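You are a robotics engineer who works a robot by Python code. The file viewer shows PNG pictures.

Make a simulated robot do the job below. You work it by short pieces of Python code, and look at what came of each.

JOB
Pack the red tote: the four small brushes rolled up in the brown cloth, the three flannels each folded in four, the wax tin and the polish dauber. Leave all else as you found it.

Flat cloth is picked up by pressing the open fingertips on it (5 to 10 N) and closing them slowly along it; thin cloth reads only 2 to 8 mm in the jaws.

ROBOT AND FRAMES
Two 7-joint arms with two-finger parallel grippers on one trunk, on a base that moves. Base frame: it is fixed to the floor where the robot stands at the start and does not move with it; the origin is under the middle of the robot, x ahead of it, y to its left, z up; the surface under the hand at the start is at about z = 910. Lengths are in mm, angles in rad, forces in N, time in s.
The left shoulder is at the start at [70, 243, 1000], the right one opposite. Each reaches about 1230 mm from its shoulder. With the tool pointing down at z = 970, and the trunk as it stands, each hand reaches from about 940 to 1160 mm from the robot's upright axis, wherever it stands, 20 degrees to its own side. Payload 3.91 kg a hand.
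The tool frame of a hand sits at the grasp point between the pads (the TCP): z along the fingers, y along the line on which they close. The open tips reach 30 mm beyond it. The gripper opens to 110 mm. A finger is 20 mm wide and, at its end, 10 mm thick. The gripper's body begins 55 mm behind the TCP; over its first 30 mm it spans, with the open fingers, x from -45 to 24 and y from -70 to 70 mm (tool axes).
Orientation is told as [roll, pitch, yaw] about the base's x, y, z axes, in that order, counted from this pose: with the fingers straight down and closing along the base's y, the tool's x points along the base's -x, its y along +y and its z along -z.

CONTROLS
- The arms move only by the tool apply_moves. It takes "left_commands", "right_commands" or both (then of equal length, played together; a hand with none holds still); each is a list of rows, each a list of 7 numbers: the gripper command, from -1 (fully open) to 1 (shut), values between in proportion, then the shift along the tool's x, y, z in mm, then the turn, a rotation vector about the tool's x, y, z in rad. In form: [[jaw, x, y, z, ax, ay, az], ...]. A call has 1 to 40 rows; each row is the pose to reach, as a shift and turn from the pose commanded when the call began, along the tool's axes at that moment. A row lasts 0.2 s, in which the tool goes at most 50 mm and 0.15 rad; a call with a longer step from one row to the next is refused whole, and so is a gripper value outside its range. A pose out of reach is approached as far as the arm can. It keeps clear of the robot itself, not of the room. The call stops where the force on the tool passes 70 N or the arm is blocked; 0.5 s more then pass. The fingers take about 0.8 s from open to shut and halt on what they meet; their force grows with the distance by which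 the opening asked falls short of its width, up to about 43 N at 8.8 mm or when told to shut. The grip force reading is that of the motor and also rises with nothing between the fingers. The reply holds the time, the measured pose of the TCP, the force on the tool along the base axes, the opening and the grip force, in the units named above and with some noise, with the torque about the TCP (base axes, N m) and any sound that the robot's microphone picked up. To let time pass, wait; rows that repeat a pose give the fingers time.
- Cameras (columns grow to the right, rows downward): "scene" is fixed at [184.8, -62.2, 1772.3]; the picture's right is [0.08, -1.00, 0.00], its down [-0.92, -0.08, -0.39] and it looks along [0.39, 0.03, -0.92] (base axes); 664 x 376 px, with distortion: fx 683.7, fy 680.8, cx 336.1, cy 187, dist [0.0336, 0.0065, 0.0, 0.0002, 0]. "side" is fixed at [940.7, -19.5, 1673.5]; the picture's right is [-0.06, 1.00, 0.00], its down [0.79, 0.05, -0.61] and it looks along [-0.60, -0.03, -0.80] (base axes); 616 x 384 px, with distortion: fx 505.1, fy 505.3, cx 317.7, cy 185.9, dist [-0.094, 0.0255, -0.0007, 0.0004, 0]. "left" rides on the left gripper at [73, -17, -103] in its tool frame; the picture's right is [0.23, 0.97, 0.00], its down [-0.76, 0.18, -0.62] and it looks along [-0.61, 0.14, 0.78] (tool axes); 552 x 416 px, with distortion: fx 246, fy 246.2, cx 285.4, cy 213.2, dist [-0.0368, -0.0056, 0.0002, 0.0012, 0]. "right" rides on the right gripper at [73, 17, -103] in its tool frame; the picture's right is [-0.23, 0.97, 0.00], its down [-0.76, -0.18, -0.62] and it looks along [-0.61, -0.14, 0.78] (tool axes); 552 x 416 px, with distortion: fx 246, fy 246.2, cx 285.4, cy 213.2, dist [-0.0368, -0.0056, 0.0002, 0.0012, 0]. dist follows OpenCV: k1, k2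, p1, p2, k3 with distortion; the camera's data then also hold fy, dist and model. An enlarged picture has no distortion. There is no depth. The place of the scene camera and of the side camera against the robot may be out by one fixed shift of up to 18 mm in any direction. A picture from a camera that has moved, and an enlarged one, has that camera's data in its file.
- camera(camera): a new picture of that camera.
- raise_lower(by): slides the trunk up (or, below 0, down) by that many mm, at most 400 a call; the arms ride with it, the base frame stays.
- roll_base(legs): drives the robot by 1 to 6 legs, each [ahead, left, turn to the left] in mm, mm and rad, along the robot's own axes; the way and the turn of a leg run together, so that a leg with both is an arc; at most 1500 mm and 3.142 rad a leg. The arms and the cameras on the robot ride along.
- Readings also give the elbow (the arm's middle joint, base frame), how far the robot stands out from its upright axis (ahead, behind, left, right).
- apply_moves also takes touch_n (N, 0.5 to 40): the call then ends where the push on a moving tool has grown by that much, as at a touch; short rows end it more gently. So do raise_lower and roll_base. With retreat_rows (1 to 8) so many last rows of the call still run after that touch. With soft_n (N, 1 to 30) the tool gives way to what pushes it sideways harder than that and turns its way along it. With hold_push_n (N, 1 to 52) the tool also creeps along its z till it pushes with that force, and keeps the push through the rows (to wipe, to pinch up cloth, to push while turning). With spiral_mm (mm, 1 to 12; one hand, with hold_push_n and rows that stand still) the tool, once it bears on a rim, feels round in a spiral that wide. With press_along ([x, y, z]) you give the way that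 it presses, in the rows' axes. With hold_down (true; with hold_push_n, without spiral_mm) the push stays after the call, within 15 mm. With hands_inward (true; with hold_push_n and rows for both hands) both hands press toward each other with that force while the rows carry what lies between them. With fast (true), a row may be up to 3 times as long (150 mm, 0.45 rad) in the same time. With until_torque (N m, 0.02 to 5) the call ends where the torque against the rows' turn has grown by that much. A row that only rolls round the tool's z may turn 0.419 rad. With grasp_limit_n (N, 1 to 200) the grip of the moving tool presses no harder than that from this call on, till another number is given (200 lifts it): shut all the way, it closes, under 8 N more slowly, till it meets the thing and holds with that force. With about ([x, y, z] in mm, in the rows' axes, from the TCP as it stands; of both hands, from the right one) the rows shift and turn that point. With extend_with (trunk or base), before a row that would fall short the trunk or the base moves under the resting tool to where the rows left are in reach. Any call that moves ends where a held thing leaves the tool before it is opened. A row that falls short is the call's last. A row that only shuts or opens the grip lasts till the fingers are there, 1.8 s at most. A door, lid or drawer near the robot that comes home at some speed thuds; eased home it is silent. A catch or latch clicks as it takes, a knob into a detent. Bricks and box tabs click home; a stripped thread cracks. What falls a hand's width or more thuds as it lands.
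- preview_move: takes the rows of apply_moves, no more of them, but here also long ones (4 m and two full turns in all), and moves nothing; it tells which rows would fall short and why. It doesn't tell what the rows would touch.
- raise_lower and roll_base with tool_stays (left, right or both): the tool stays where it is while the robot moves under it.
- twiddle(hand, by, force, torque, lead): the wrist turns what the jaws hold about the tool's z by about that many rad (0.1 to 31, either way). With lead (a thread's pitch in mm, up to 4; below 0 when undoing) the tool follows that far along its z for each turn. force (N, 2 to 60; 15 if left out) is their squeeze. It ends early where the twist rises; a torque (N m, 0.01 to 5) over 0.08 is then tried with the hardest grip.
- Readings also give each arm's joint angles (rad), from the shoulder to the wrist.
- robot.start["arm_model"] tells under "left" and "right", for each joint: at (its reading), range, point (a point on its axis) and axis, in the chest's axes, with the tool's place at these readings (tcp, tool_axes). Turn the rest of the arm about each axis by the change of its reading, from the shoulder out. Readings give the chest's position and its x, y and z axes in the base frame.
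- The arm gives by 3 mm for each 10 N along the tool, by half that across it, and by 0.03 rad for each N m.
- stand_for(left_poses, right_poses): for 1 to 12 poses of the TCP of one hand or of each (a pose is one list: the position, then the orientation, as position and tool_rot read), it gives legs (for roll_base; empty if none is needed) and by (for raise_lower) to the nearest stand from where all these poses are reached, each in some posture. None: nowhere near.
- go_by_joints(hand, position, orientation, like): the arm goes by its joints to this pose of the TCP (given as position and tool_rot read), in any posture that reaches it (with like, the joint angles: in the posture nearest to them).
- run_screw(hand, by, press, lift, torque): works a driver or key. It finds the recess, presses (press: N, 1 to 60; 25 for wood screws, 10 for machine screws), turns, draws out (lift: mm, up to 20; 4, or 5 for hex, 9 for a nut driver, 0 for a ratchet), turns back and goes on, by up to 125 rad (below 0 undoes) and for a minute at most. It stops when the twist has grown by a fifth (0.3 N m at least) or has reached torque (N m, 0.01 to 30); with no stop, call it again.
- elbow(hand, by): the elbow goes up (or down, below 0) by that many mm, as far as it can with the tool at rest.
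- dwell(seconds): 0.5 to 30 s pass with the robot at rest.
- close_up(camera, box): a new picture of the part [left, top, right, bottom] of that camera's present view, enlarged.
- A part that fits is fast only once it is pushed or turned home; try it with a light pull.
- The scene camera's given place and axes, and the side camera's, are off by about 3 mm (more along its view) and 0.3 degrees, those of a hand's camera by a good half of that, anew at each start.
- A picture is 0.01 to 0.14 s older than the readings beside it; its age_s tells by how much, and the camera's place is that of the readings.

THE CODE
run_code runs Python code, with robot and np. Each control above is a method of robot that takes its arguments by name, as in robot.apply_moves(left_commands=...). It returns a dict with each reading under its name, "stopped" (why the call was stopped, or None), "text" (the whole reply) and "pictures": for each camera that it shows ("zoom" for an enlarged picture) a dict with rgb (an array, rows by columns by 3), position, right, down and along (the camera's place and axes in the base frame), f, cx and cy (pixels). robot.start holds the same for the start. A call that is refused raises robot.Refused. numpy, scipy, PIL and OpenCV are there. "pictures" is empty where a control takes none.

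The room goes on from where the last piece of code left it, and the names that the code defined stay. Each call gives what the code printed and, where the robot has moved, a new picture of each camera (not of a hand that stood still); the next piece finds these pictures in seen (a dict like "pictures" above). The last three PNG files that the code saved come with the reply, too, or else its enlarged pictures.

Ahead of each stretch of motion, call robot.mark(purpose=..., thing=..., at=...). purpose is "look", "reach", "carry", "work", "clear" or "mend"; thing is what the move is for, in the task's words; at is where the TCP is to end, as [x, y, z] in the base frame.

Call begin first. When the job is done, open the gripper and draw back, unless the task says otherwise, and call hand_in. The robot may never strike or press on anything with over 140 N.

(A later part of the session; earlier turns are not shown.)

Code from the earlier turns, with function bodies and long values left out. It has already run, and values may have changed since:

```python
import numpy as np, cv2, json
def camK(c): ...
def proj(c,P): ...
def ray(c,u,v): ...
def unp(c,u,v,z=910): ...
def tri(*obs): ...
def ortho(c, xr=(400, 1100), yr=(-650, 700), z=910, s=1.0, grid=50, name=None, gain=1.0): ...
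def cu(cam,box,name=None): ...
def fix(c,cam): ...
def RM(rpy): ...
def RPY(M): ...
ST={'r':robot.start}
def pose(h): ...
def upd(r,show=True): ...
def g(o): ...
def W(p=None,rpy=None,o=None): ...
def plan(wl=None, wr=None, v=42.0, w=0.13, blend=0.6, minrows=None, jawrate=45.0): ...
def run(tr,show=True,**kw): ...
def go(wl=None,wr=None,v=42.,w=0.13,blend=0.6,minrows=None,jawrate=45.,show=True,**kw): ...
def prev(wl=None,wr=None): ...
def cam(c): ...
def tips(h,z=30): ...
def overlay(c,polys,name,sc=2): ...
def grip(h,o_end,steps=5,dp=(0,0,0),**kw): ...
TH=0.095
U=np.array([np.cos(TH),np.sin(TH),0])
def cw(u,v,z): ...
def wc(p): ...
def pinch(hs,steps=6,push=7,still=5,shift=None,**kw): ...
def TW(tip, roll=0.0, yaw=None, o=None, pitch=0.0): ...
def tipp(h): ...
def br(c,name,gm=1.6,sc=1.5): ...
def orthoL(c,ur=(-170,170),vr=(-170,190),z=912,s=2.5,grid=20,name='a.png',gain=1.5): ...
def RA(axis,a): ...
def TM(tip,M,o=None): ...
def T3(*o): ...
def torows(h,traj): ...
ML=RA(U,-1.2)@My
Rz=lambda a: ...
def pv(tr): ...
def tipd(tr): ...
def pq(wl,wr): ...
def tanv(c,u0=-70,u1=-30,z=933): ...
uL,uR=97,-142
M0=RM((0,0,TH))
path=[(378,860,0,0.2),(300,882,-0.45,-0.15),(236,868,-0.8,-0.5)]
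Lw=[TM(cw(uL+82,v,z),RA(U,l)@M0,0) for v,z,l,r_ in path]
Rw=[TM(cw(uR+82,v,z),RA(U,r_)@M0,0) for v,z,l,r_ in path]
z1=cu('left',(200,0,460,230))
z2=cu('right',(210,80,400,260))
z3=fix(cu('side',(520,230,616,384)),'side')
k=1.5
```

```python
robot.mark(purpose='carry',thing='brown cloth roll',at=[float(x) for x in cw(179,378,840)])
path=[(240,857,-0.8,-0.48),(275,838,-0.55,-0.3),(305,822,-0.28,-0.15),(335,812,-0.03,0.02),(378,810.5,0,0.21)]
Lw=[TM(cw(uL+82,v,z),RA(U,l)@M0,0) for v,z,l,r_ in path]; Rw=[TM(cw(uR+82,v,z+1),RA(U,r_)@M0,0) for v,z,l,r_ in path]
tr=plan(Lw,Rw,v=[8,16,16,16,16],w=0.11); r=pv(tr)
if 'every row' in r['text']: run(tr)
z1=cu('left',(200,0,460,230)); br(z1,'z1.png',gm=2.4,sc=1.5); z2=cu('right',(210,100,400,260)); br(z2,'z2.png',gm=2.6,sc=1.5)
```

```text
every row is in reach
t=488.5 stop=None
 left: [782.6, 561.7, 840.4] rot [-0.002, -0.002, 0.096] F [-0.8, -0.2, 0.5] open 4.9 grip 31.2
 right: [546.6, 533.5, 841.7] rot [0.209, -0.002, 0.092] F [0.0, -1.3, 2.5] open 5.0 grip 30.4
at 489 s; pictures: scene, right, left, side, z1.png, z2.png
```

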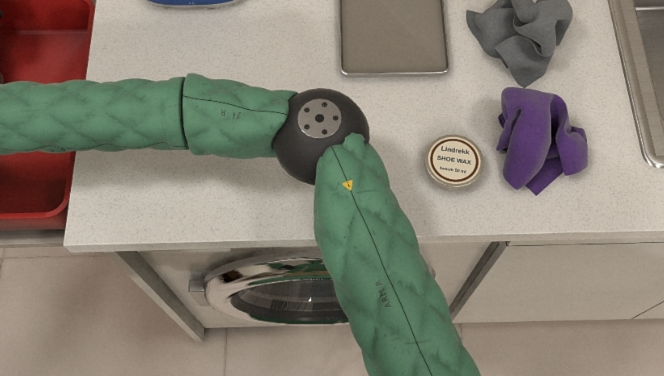

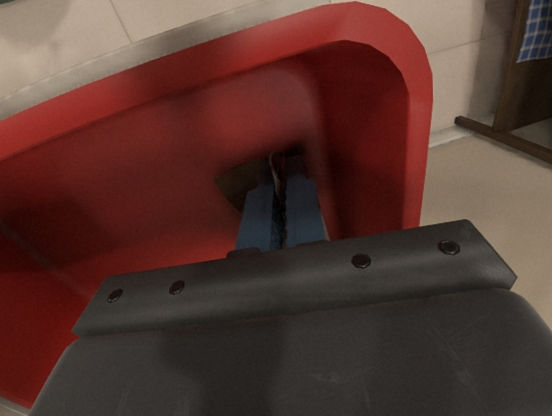

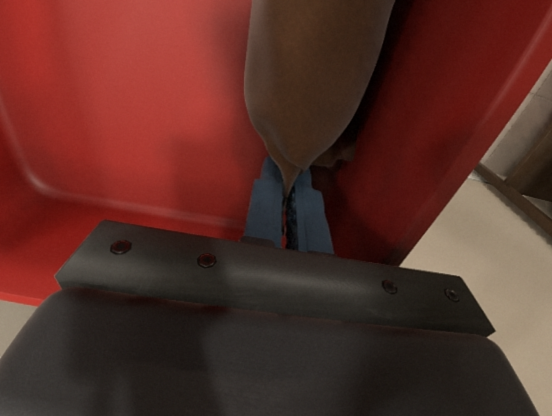

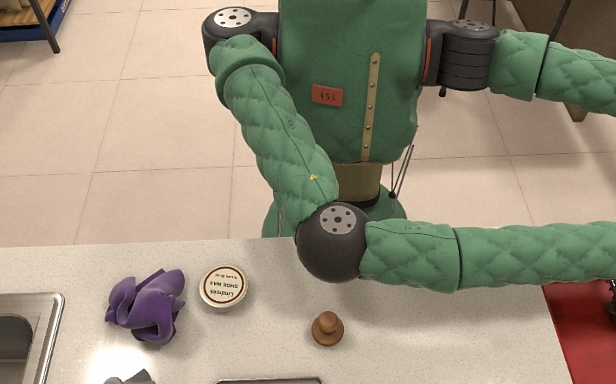

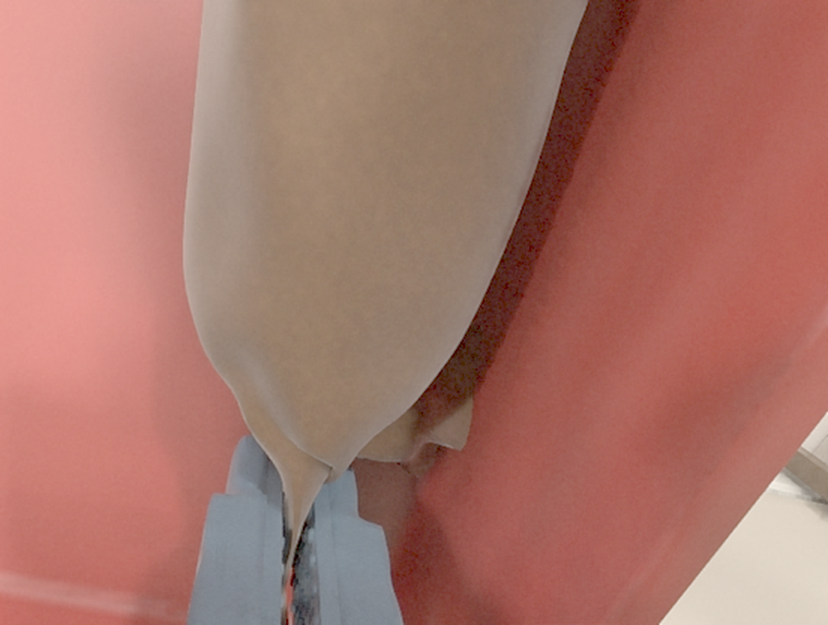

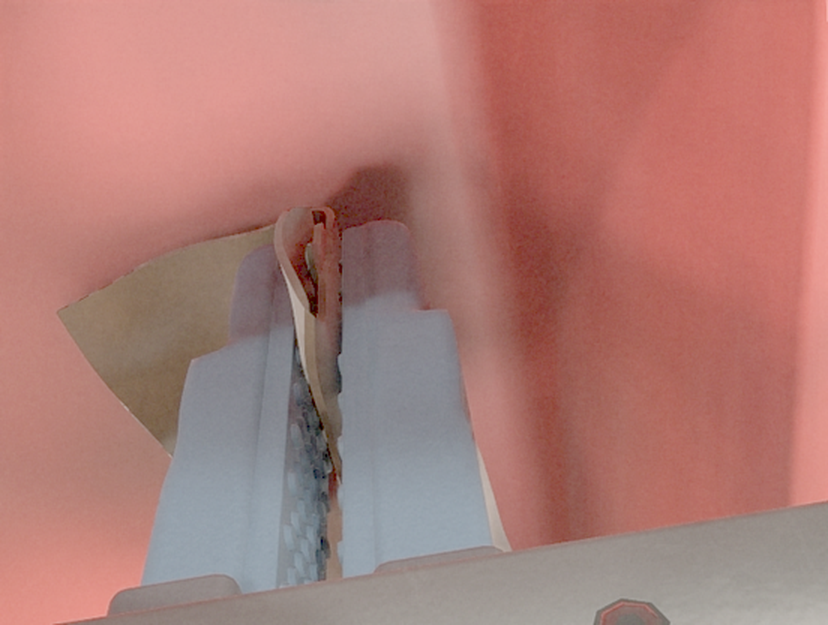

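```python
robot.mark(purpose='clear',thing='brown cloth roll',at=[float(x) for x in cw(170,350,1000)])
pl,Ml=pose('left');pr,Mr=pose('right')
run({'left':[(pl,Ml,26)]*3,'right':[(pr,Mr,26)]*3},show=False)
go([TW(cw(179,378,870),o=26),TW(cw(140,340,990),o=30)],[TM(cw(-60,378,870),RA(U,0.21)@M0,26),TM(cw(-85,300,990),RA(U,0.1)@M0,30)],v=[20,36])
cs=cam('scene'); cd=cam('side'); cr=cam('right'); cl=cam('left')
br(cl,'zl.png',gm=2,sc=2); br(cr,'zr.png',gm=2,sc=2); print(ST['r']['right_elbow'])
```

```text
t=492.4 stop=None
 left: [748.2, 520.5, 1020.2] rot [0.003, -0.002, 0.096] F [-0.1, 0.3, 0.2] open 28.9 grip 0.1
 right: [527.6, 456.3, 1019.2] rot [0.101, -0.002, 0.091] F [-0.6, -0.6, 0.0] open 30.0 grip 0.1
[562.0, -64.0, 1143.1]
at 492 s; pictures: scene, right, left, side, zl.png, zr.png
```

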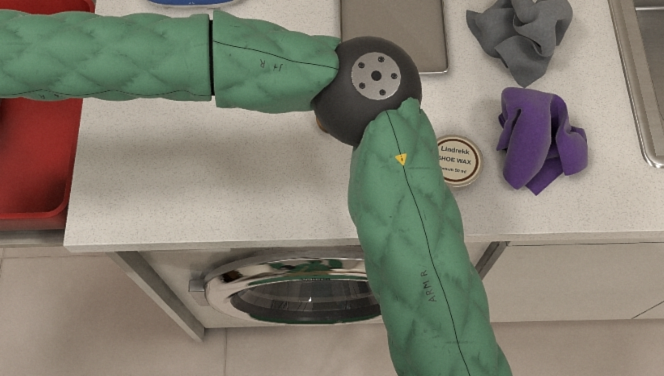

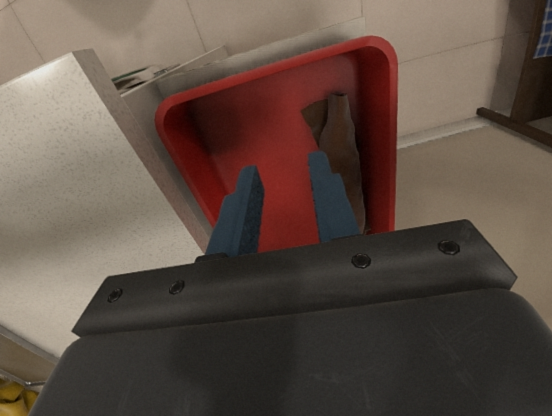

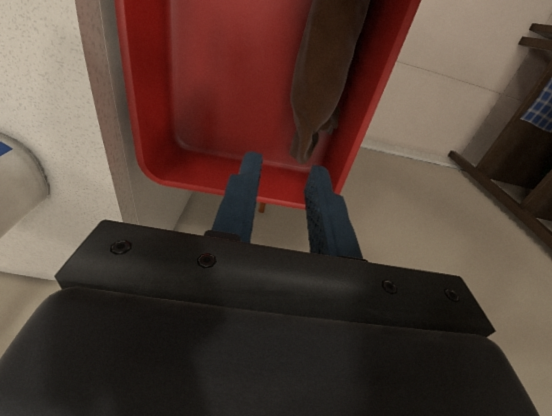

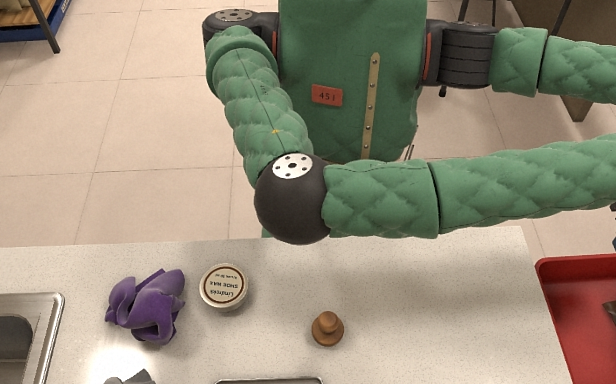

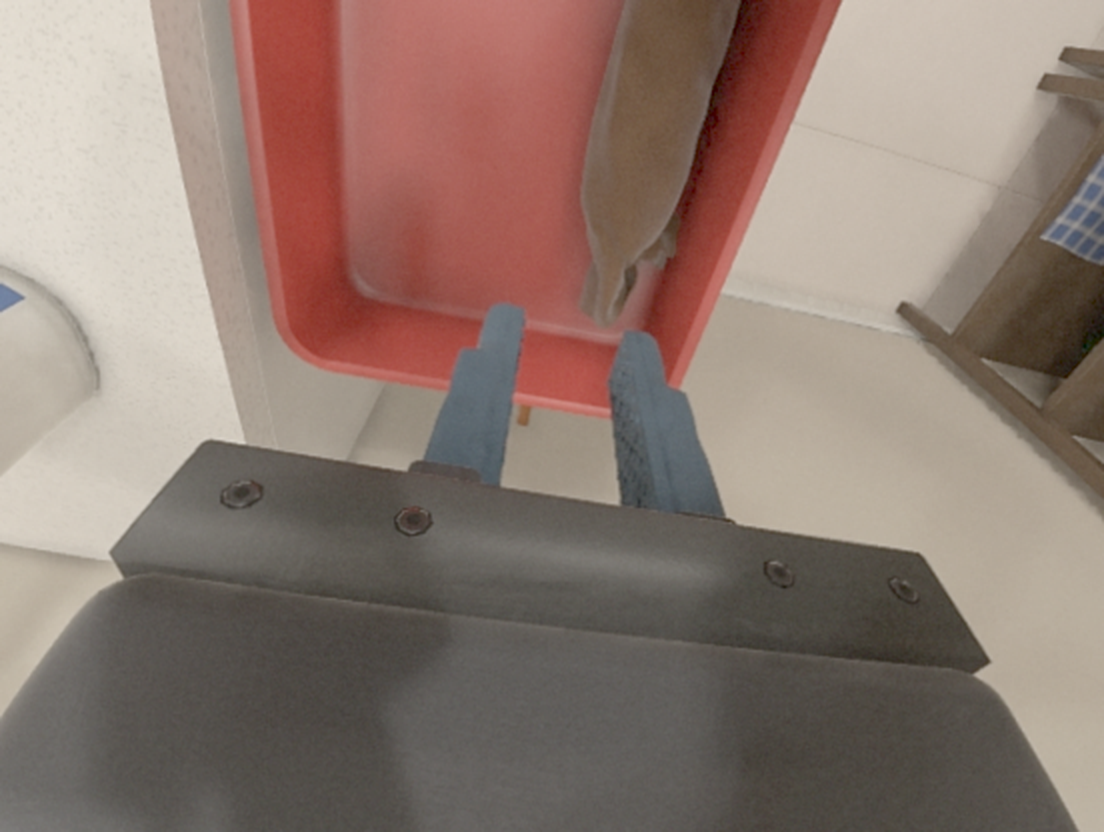

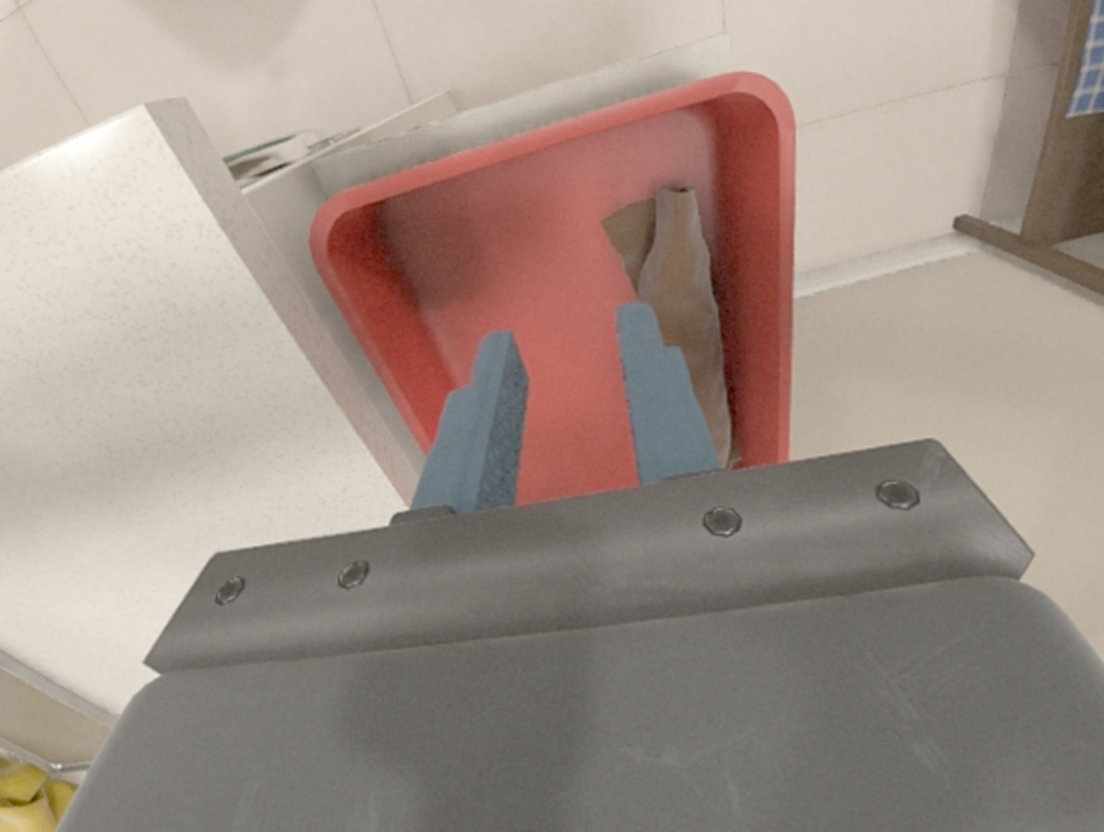

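```python
zs=fix(cu('scene',(470,70,620,210)),'scene'); br(zs,'z1.png',gm=1.8,sc=2)
zd=fix(cu('side',(85,250,205,360)),'side'); br(zd,'z2.png',gm=1.8,sc=2)
zg=fix(cu('scene',(450,0,600,100)),'scene'); br(zg,'z3.png',gm=1.5,sc=2)
```

```text
at 492 s; pictures: z1.png, z2.png, z3.png
```

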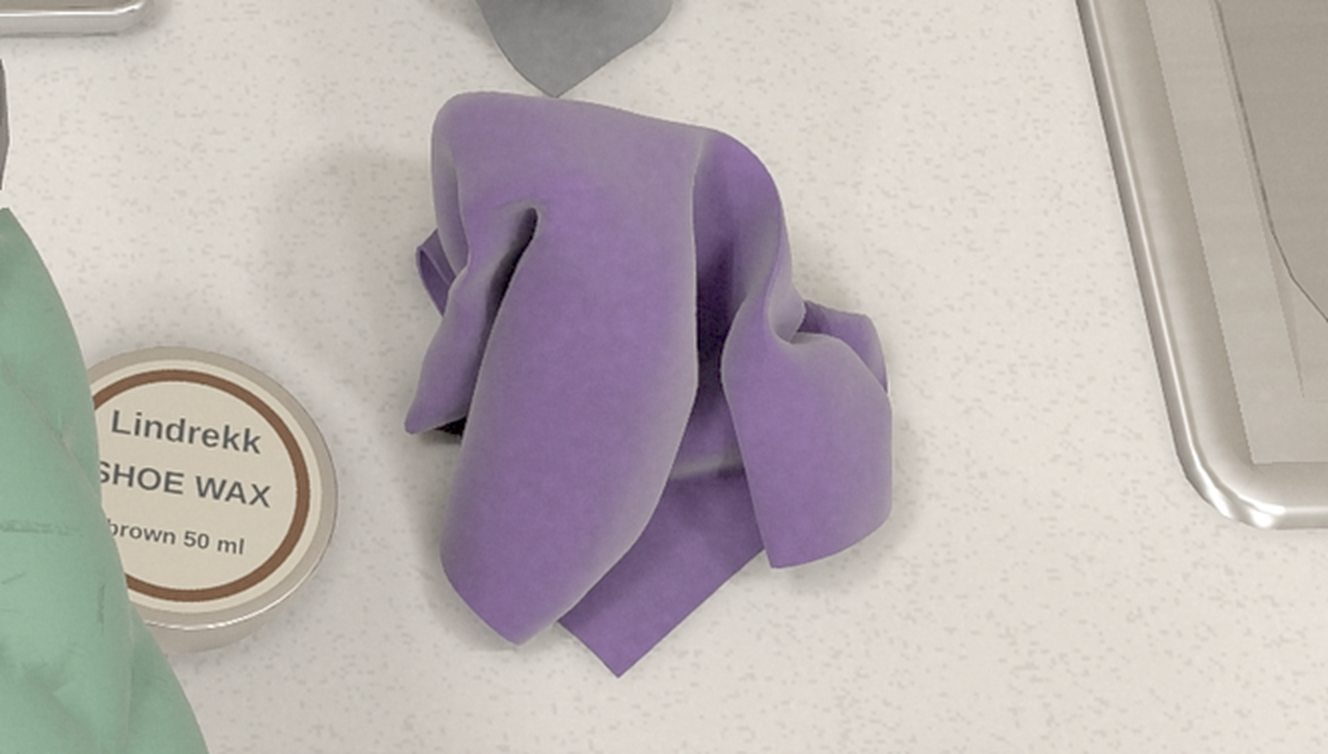

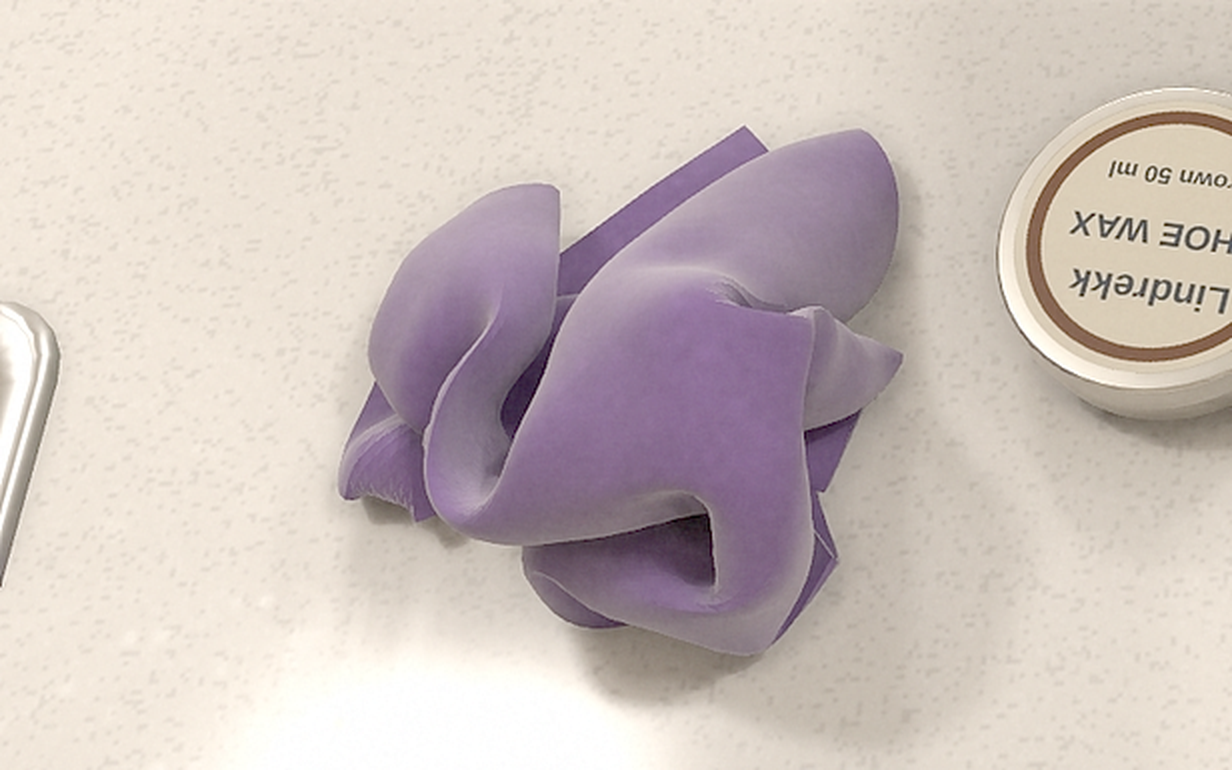

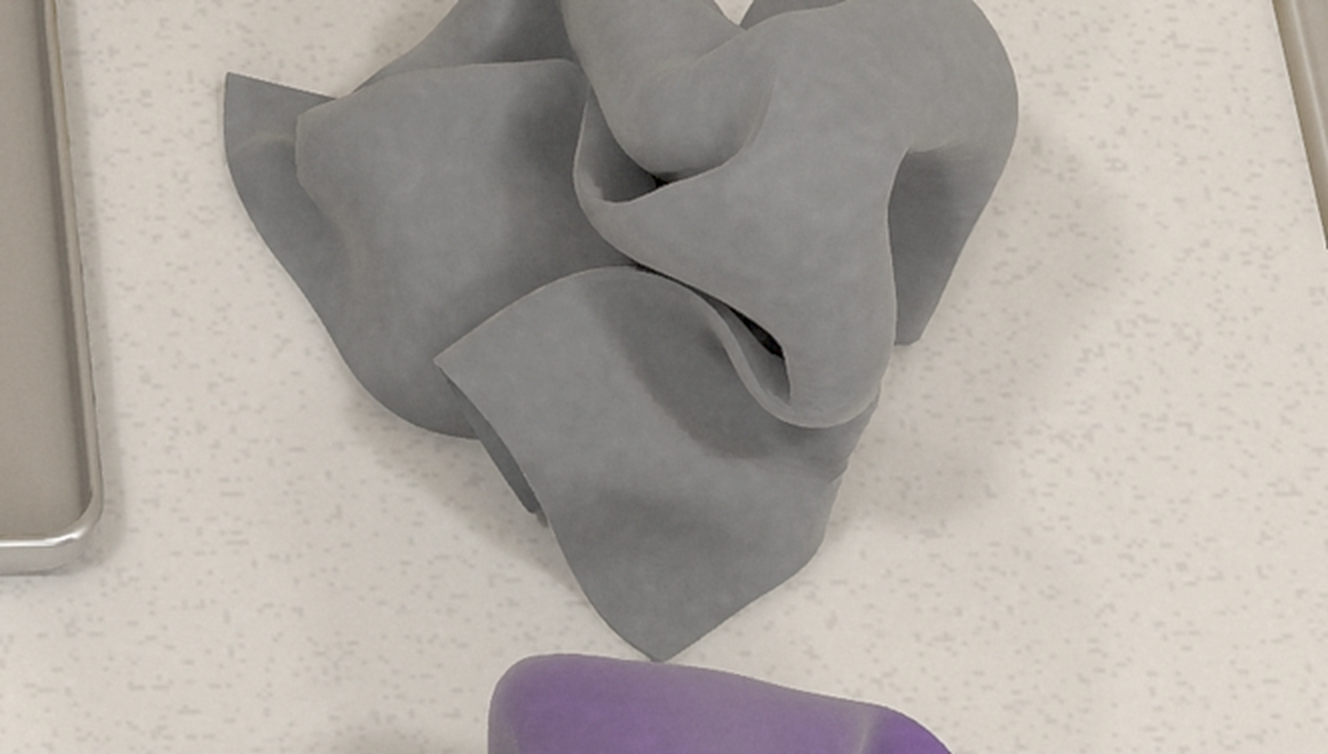

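```python
k=2
for nm,a,b in (('flat corner',(618,678),(745,126)),('top corner',(773,568),(557,186)),('hem up',(722,375),(548,345)),('right lobe',(890,515),(425,235)),('left lobe tip',(517,645),(862,130)),('left point',(408,432),(902,355)),('far right',(872,318),(343,497))):
    P,res=tri((zs,a[0]/k,a[1]/k),(zd,b[0]/k,b[1]/k)); print(nm,P.round(1),res.round(1))
z1=fix(cu('scene',(535,125,600,190)),'scene'); br(z1,'z1.png',gm=1.8,sc=2)
z2=fix(cu('side',(100,262,160,322)),'side'); br(z2,'z2.png',gm=1.8,sc=2)
```

```text
flat corner [ 564.4 -302.2  908.9] [2.3 2.3]
top corner [ 591.2 -338.   924.5] [2.5 2.5]
hem up [ 638.  -323.2  937.9] [2.3 2.3]
right lobe [ 607.  -366.4  927. ] [1.3 1.3]
left lobe tip [ 567.6 -272.4  916.5] [0.1 0.1]
left point [ 626.2 -247.6  915.9] [1.8 1.8]
far right [ 669.2 -369.2  917.3] [1.9 1.9]
at 492 s; pictures: z1.png, z2.png
```

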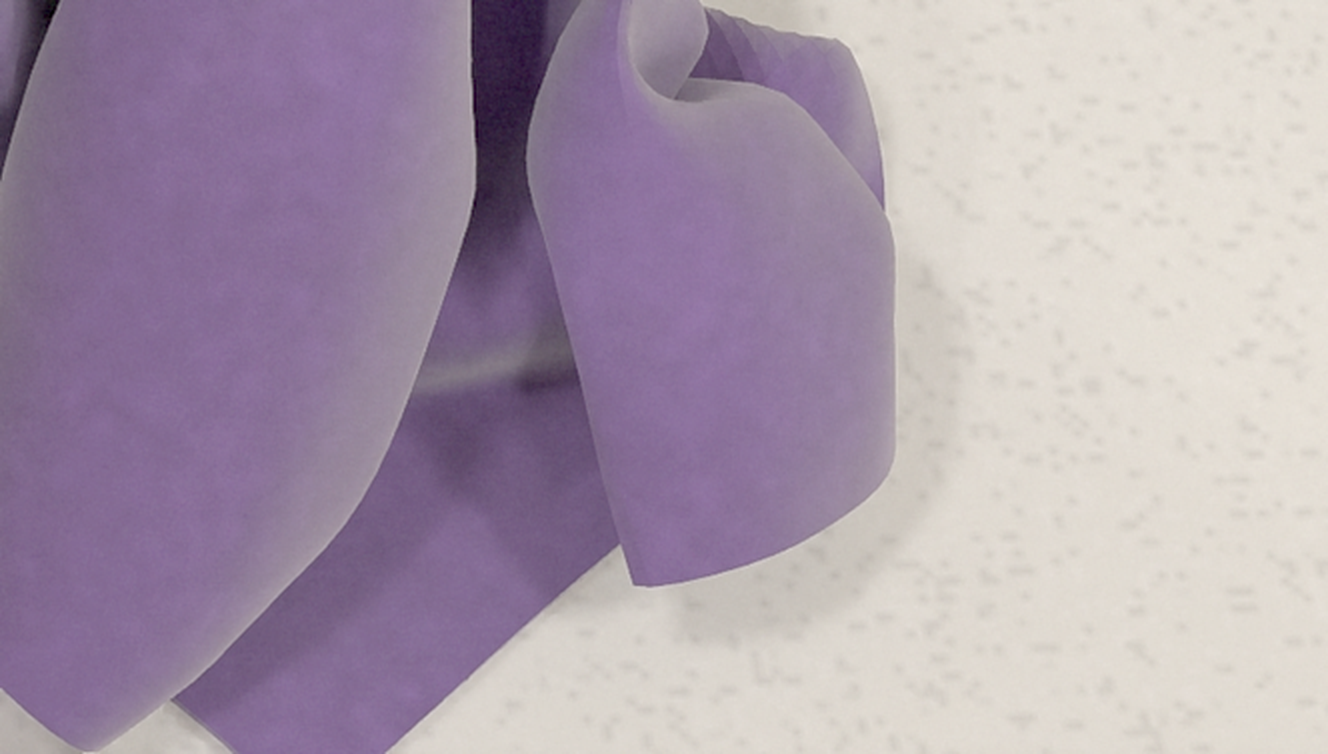

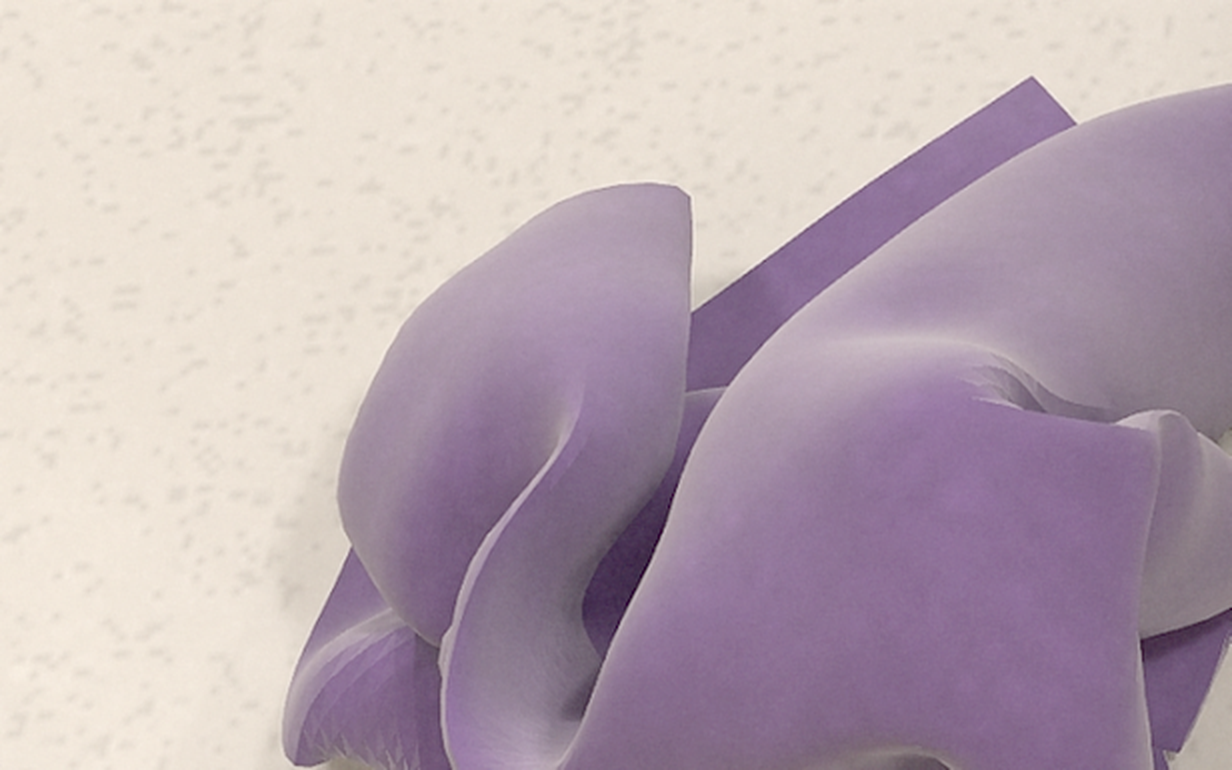

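```python
robot.mark(purpose='reach',thing='purple flannel',at=[586,-314,965])
Rw=[TW((540,100,1030),yaw=0.25,o=30),TW((580,-290,1010),yaw=0.65,o=28),TW((585,-314,950),yaw=0.69,o=28)]
Lw=[TM(cw(60,300,1040),RA(U,-0.3)@RM((0,0,TH+0.6)),34),TM(cw(-50,225,1090),RA(U,-1.1)@RM((0,0,TH+1.5)),40),TM(cw(-60,220,1090),ML,40)]
tr=plan(Lw,Rw,v=[46,46,25],w=0.14); r=pv(tr)
if 'every row' in r['text']: run(tr)
cr=cam('right')
ortho(cr,xr=(530,660),yr=(-390,-240),z=912,s=5,grid=10,name='a.png',gain=1.6)
```

```text
every row is in reach
t=497.1 stop=None
 left: [558.3, 409.3, 1100.6] rot [0.007, 1.203, 1.67] F [0.1, 0.5, 0.4] open 40.9 grip 0.1
 right: [588.8, -314.4, 981.0] rot [0.004, 0.002, 0.696] F [-0.4, -0.3, -0.1] open 27.0 grip 0.0
at 497 s; pictures: scene, right, left, side, a.png
```

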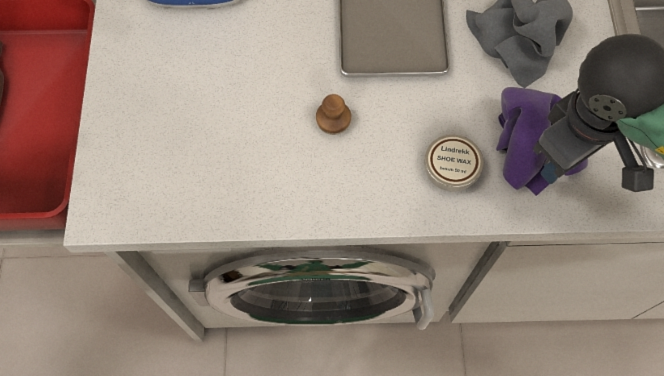

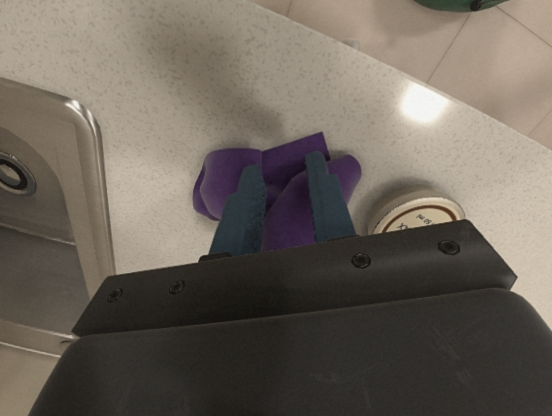

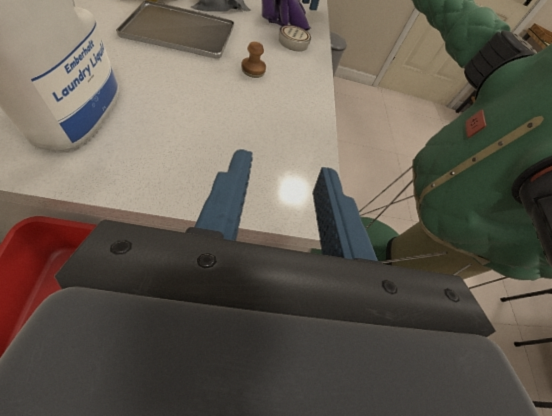

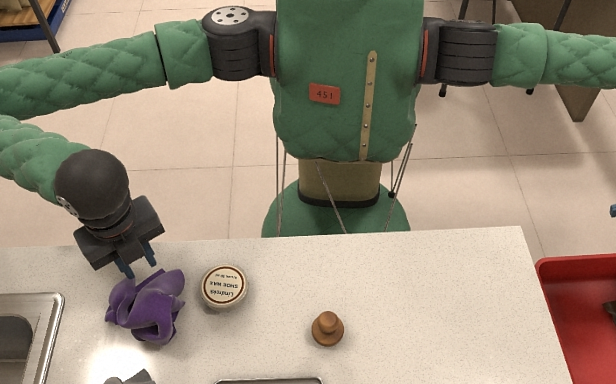

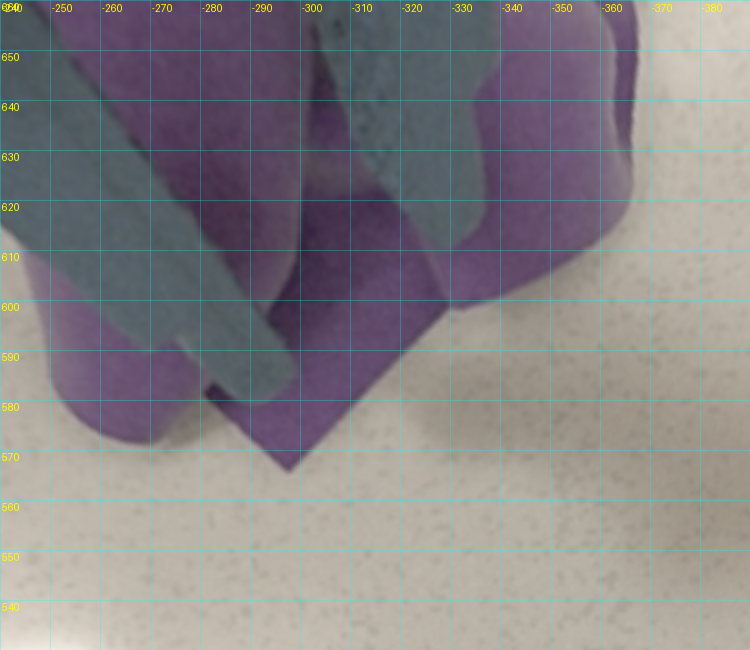

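```python
c0=np.array([565.5,-299]); e1=np.array([0.707,-0.707]); e2=np.array([0.707,0.707])
pc=c0+21.5*e1+8.5*e2
robot.mark(purpose='reach',thing='purple flannel',at=[float(pc[0]),float(pc[1]),942])
go(None,[TW((*(pc-4*e2),932),yaw=0.78,o=27),TW((*pc,915.5),yaw=0.78,o=27)],v=12,show=False)
r=pinch(['right'],steps=6,push=8,still=4)
z2=cu('right',(200,90,380,230)); br(z2,'z2.png',gm=2,sc=1.5)
```

```text
t=511.5 stop=None
 left: [557.8, 409.5, 1101.3] rot [0.005, 1.201, 1.669] F [0.2, 0.4, 0.5] open 40.9 grip 0.1
 right: [586.6, -308.0, 941.5] rot [-0.004, -0.005, 0.777] F [-1.4, 0.1, 9.7] open 0.0 grip 33.3
at 512 s; pictures: scene, right, side, z2.png
```

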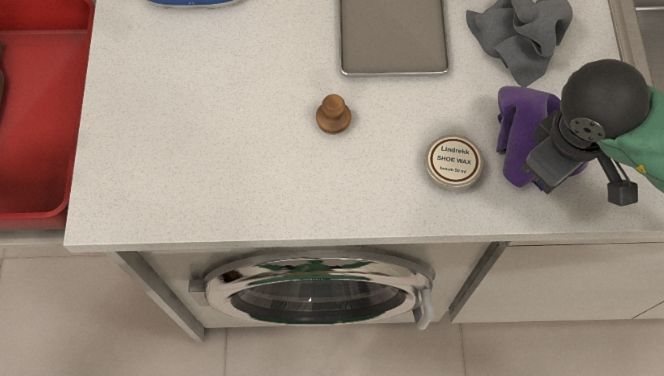

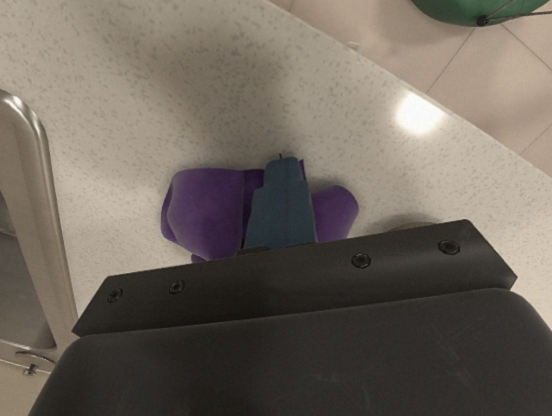

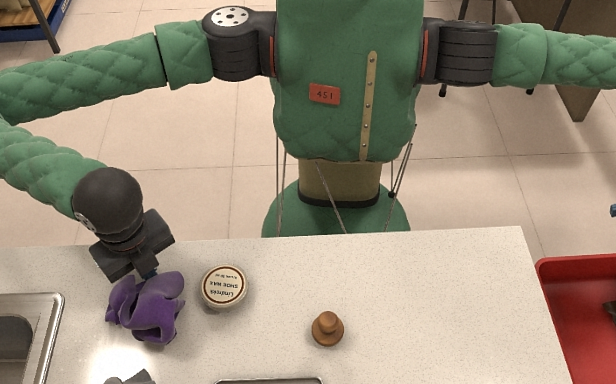

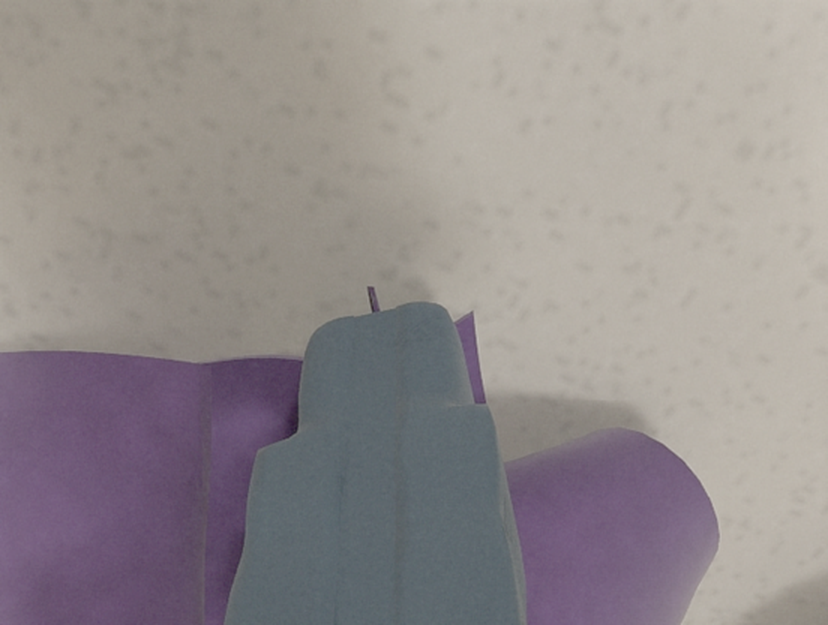

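```python
robot.mark(purpose='carry',thing='purple flannel',at=[float(x) for x in cw(-60,-60,1330)])
go(None,[TW((590,-308,960),yaw=0.78,o=0),TW((605,-300,1060),yaw=0.6,o=0)],v=[15,32])
cs=cam('scene'); cd=cam('side'); cr=cam('right'); br(cr,'zr.png')
```

```text
t=513.8 stop=None
 left: [557.9, 409.5, 1101.3] rot [0.005, 1.201, 1.669] F [0.2, 0.3, 0.5] open 40.9 grip 0.1
 right: [604.9, -299.2, 1089.1] rot [0.004, 0.005, 0.6] F [-0.5, -0.3, -0.4] open 0.0 grip 33.9
at 514 s; pictures: scene, right, side, zr.png
```

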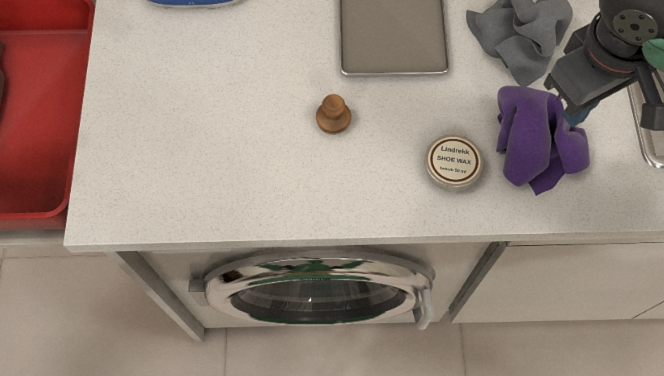

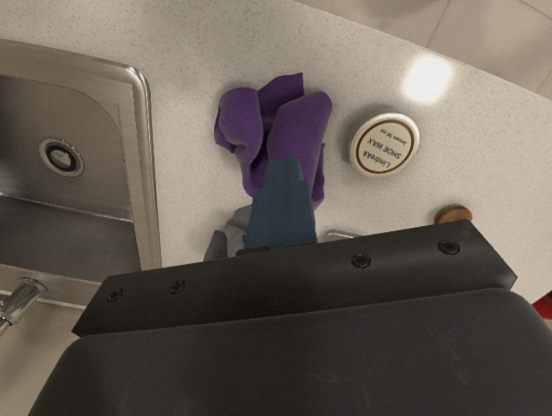

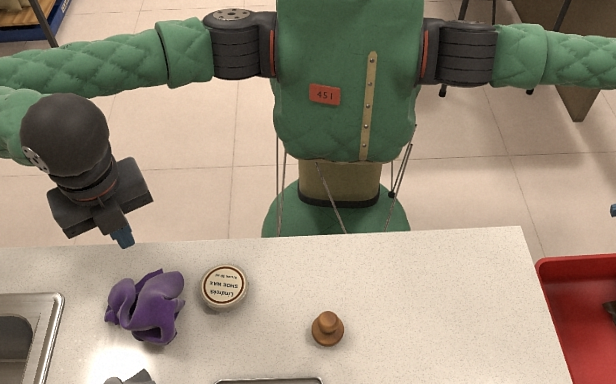

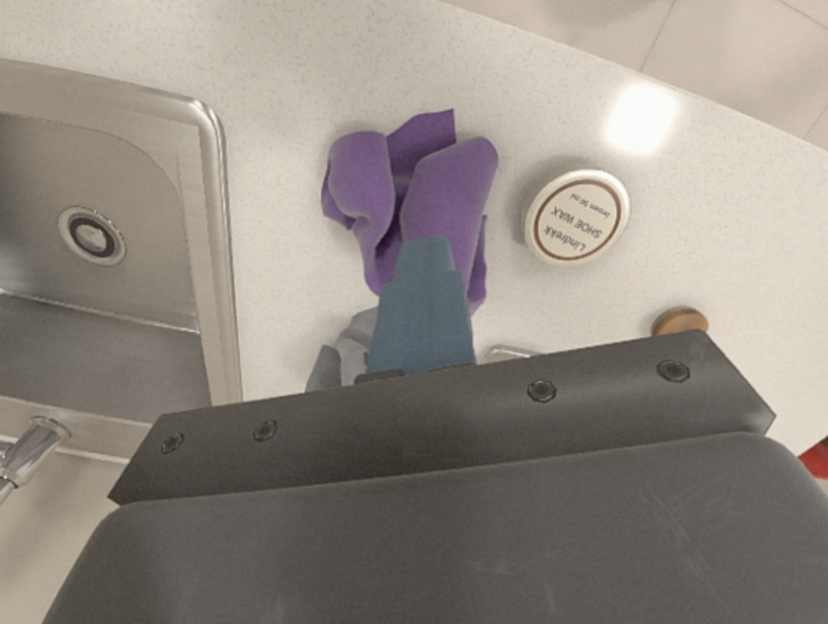

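```python
print(r['text'][:1500])
z2=cu('right',(200,60,350,190)); ortho(z2,xr=(530,660),yr=(-390,-240),z=912,s=5,grid=10,name='a.png',gain=1.8)
z1=fix(cu('scene',(490,120,600,205)),'scene'); ortho(z1,xr=(530,660),yr=(-390,-240),z=912,s=5,grid=10,name='b.png',gain=1.8)
z3=cu('left',(240,0,340,60)); br(z3,'z3.png',gm=2,sc=1.5)
```

```text
time_s: 511.5
left_position: [557.8, 409.5, 1101.3]
left_tool_rot: [0.005, 1.201, 1.669]
left_contact_force: [0.2, 0.4, 0.5]
left_mean force: [0.13, 0.3, 0.52]
left_ft_torque: [0.04, 0.02, -0.04]
left_opening: 40.9
left_finger_force: 0.1
left_joint angles: [2.11, 1.571, -1.752, 2.054, -0.414, 1.168, -1.021]
left_elbow: [105.0, 783.0, 1014.0]
right_position: [586.6, -308.0, 941.5]
right_tool_rot: [-0.004, -0.005, 0.777]
right_contact_force: [-1.4, 0.1, 9.7]
right_mean force: [-1.13, 0.01, 7.69]
right_ft_torque: [0.08, -0.07, 0.01]
right_opening: 0.0
right_finger_force: 33.3
right_joint angles: [1.639, 1.157, -1.351, 2.218, -1.386, 1.77, -2.836]
right_elbow: [319.0, -723.0, 1026.0]
right joints allow a turn about the tool's z of: [5.76, -0.175]
trunk travel left (down, up): [-446.0, 494.0]
robot x, y, heading: [0.1, -3.3, 0.003]
stands out: [640.0, 270.0, 860.0, 810.0]
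chest position: [5.6, 1.3, 1000.1]
chest axes: [[1.0, -0.0001, -0.0056], [0.0001, 1.0, -0.0013], [0.0056, 0.0013, 1.0]]
at 514 s; pictures: a.png, b.png, z3.png
```

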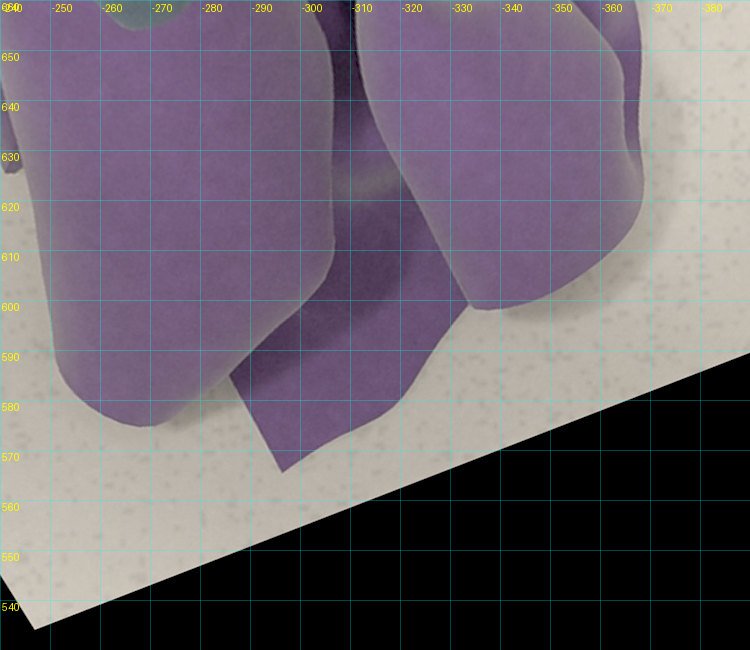

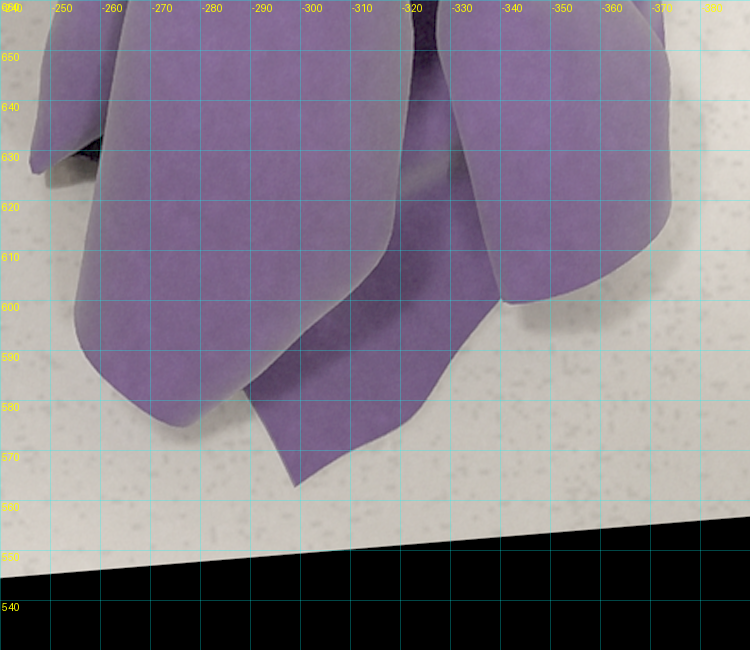

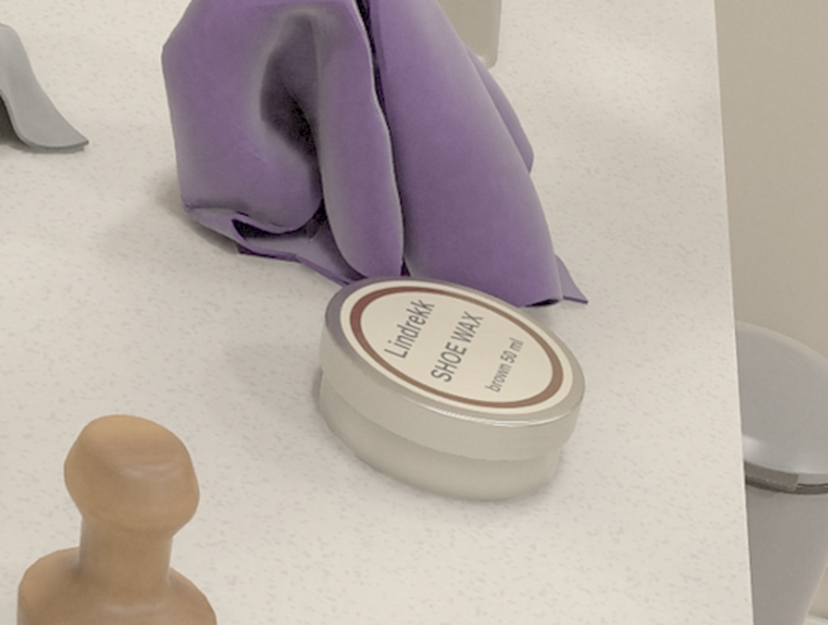

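```python
robot.mark(purpose='reach',thing='purple flannel',at=[606,-348,945])
go(None,[TW((606,-346,965),yaw=0.35,o=50),TW((606,-348,915),yaw=0.35,o=50),TW((606,-348,915),yaw=0.35,o=0)],v=[36,20,20],minrows=[1,1,4])
r=ST['r']
robot.mark(purpose='carry',thing='purple flannel',at=[612,-335,1080])
go(None,[TW((612,-335,1050),yaw=0.2,o=0)],v=30)
cs=cam('scene'); cd=cam('side'); cr=cam('right'); br(cr,'zr.png')
```

```text
t=517.2 stop=None
 left: [557.9, 409.5, 1101.2] rot [0.005, 1.201, 1.669] F [0.0, 0.1, 0.4] open 40.9 grip 0.1
 right: [607.1, -348.8, 945.7] rot [-0.009, 0.002, 0.349] F [-0.6, -0.4, -0.1] open 2.9 grip 36.6
t=518.9 stop=None
 left: [557.9, 409.5, 1101.1] rot [0.005, 1.201, 1.67] F [0.1, 0.4, 0.5] open 40.9 grip 0.0
 right: [611.6, -335.5, 1079.2] rot [0.002, -0.002, 0.206] F [-0.6, -0.3, -0.4] open 2.9 grip 36.8
at 519 s; pictures: scene, right, side, zr.png
```

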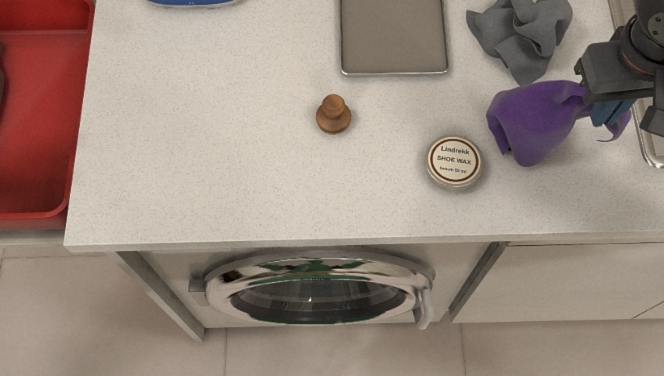

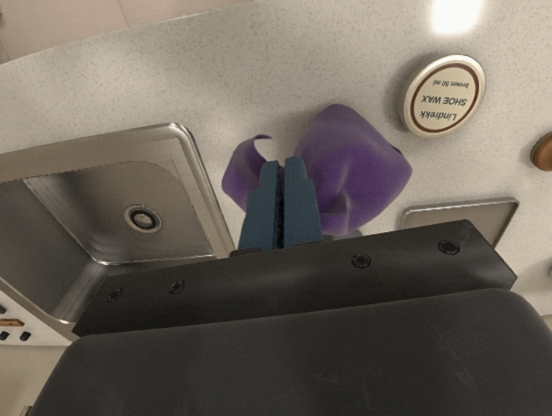

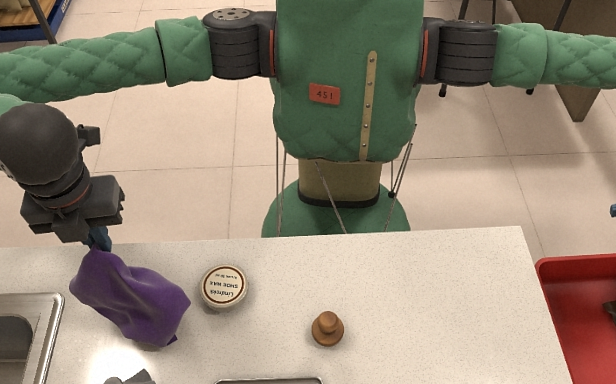

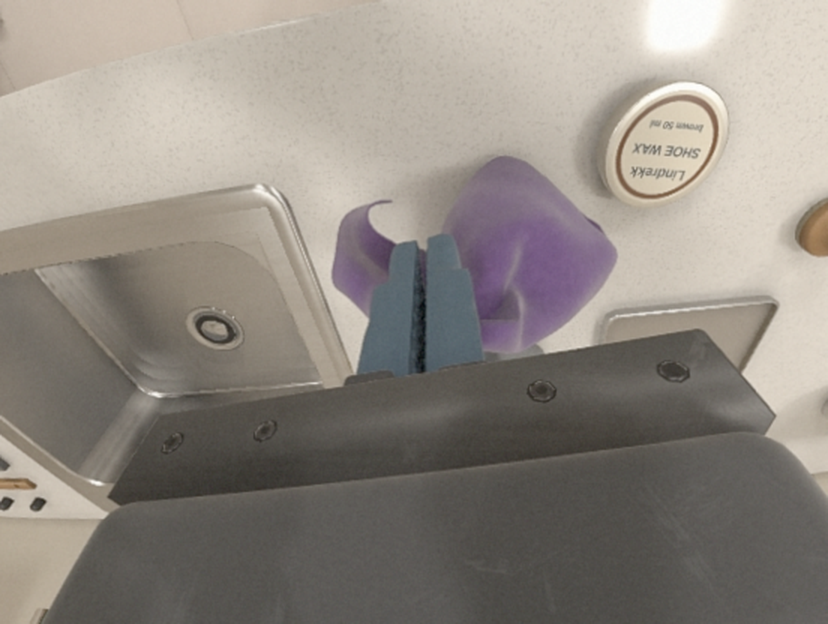

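```python
robot.mark(purpose='carry',thing='purple flannel',at=[float(x) for x in cw(-70,-50,1285)])
Rw=[TM((605,-320,1230),RA(U,0.15)@RM((0,0,0.1)),0),TM((580,-180,1275),RA(U,0.3)@M0,0),TM(cw(-70,-30,1260),RA(U,0.4)@M0,0)]
tr=plan(None,Rw,v=40); r=pv(tr)
if 'every row' in r['text']: run(tr)
def look(sb=(60,0,400,220),db=(300,100,616,384),hands=('left',)):
    global cs,cd,cl,cr,zs,zd
    cl=cam('left'); cr=cam('right')
    zs=fix(cu('scene',sb),'scene'); zd=fix(cu('side',db),'side')
    br(zs,'zs.png',gm=1.6,sc=1.5); br(zd,'zd.png',gm=1.6,sc=1.5)
    for h in hands: br(cl if h=='left' else cr,'z'+h[0]+'.png',gm=1.8,sc=1.5)
look()
```

```text
every row is in reach
t=523.6 stop=None
 left: [557.6, 409.1, 1101.3] rot [0.004, 1.201, 1.669] F [0.2, 0.2, 0.3] open 40.9 grip 0.0
 right: [576.1, 120.3, 1289.5] rot [0.401, -0.003, 0.091] F [-0.2, -1.0, 0.2] open 2.8 grip 37.0
at 524 s; pictures: scene, right, side, zs.png, zd.png, zl.png
```

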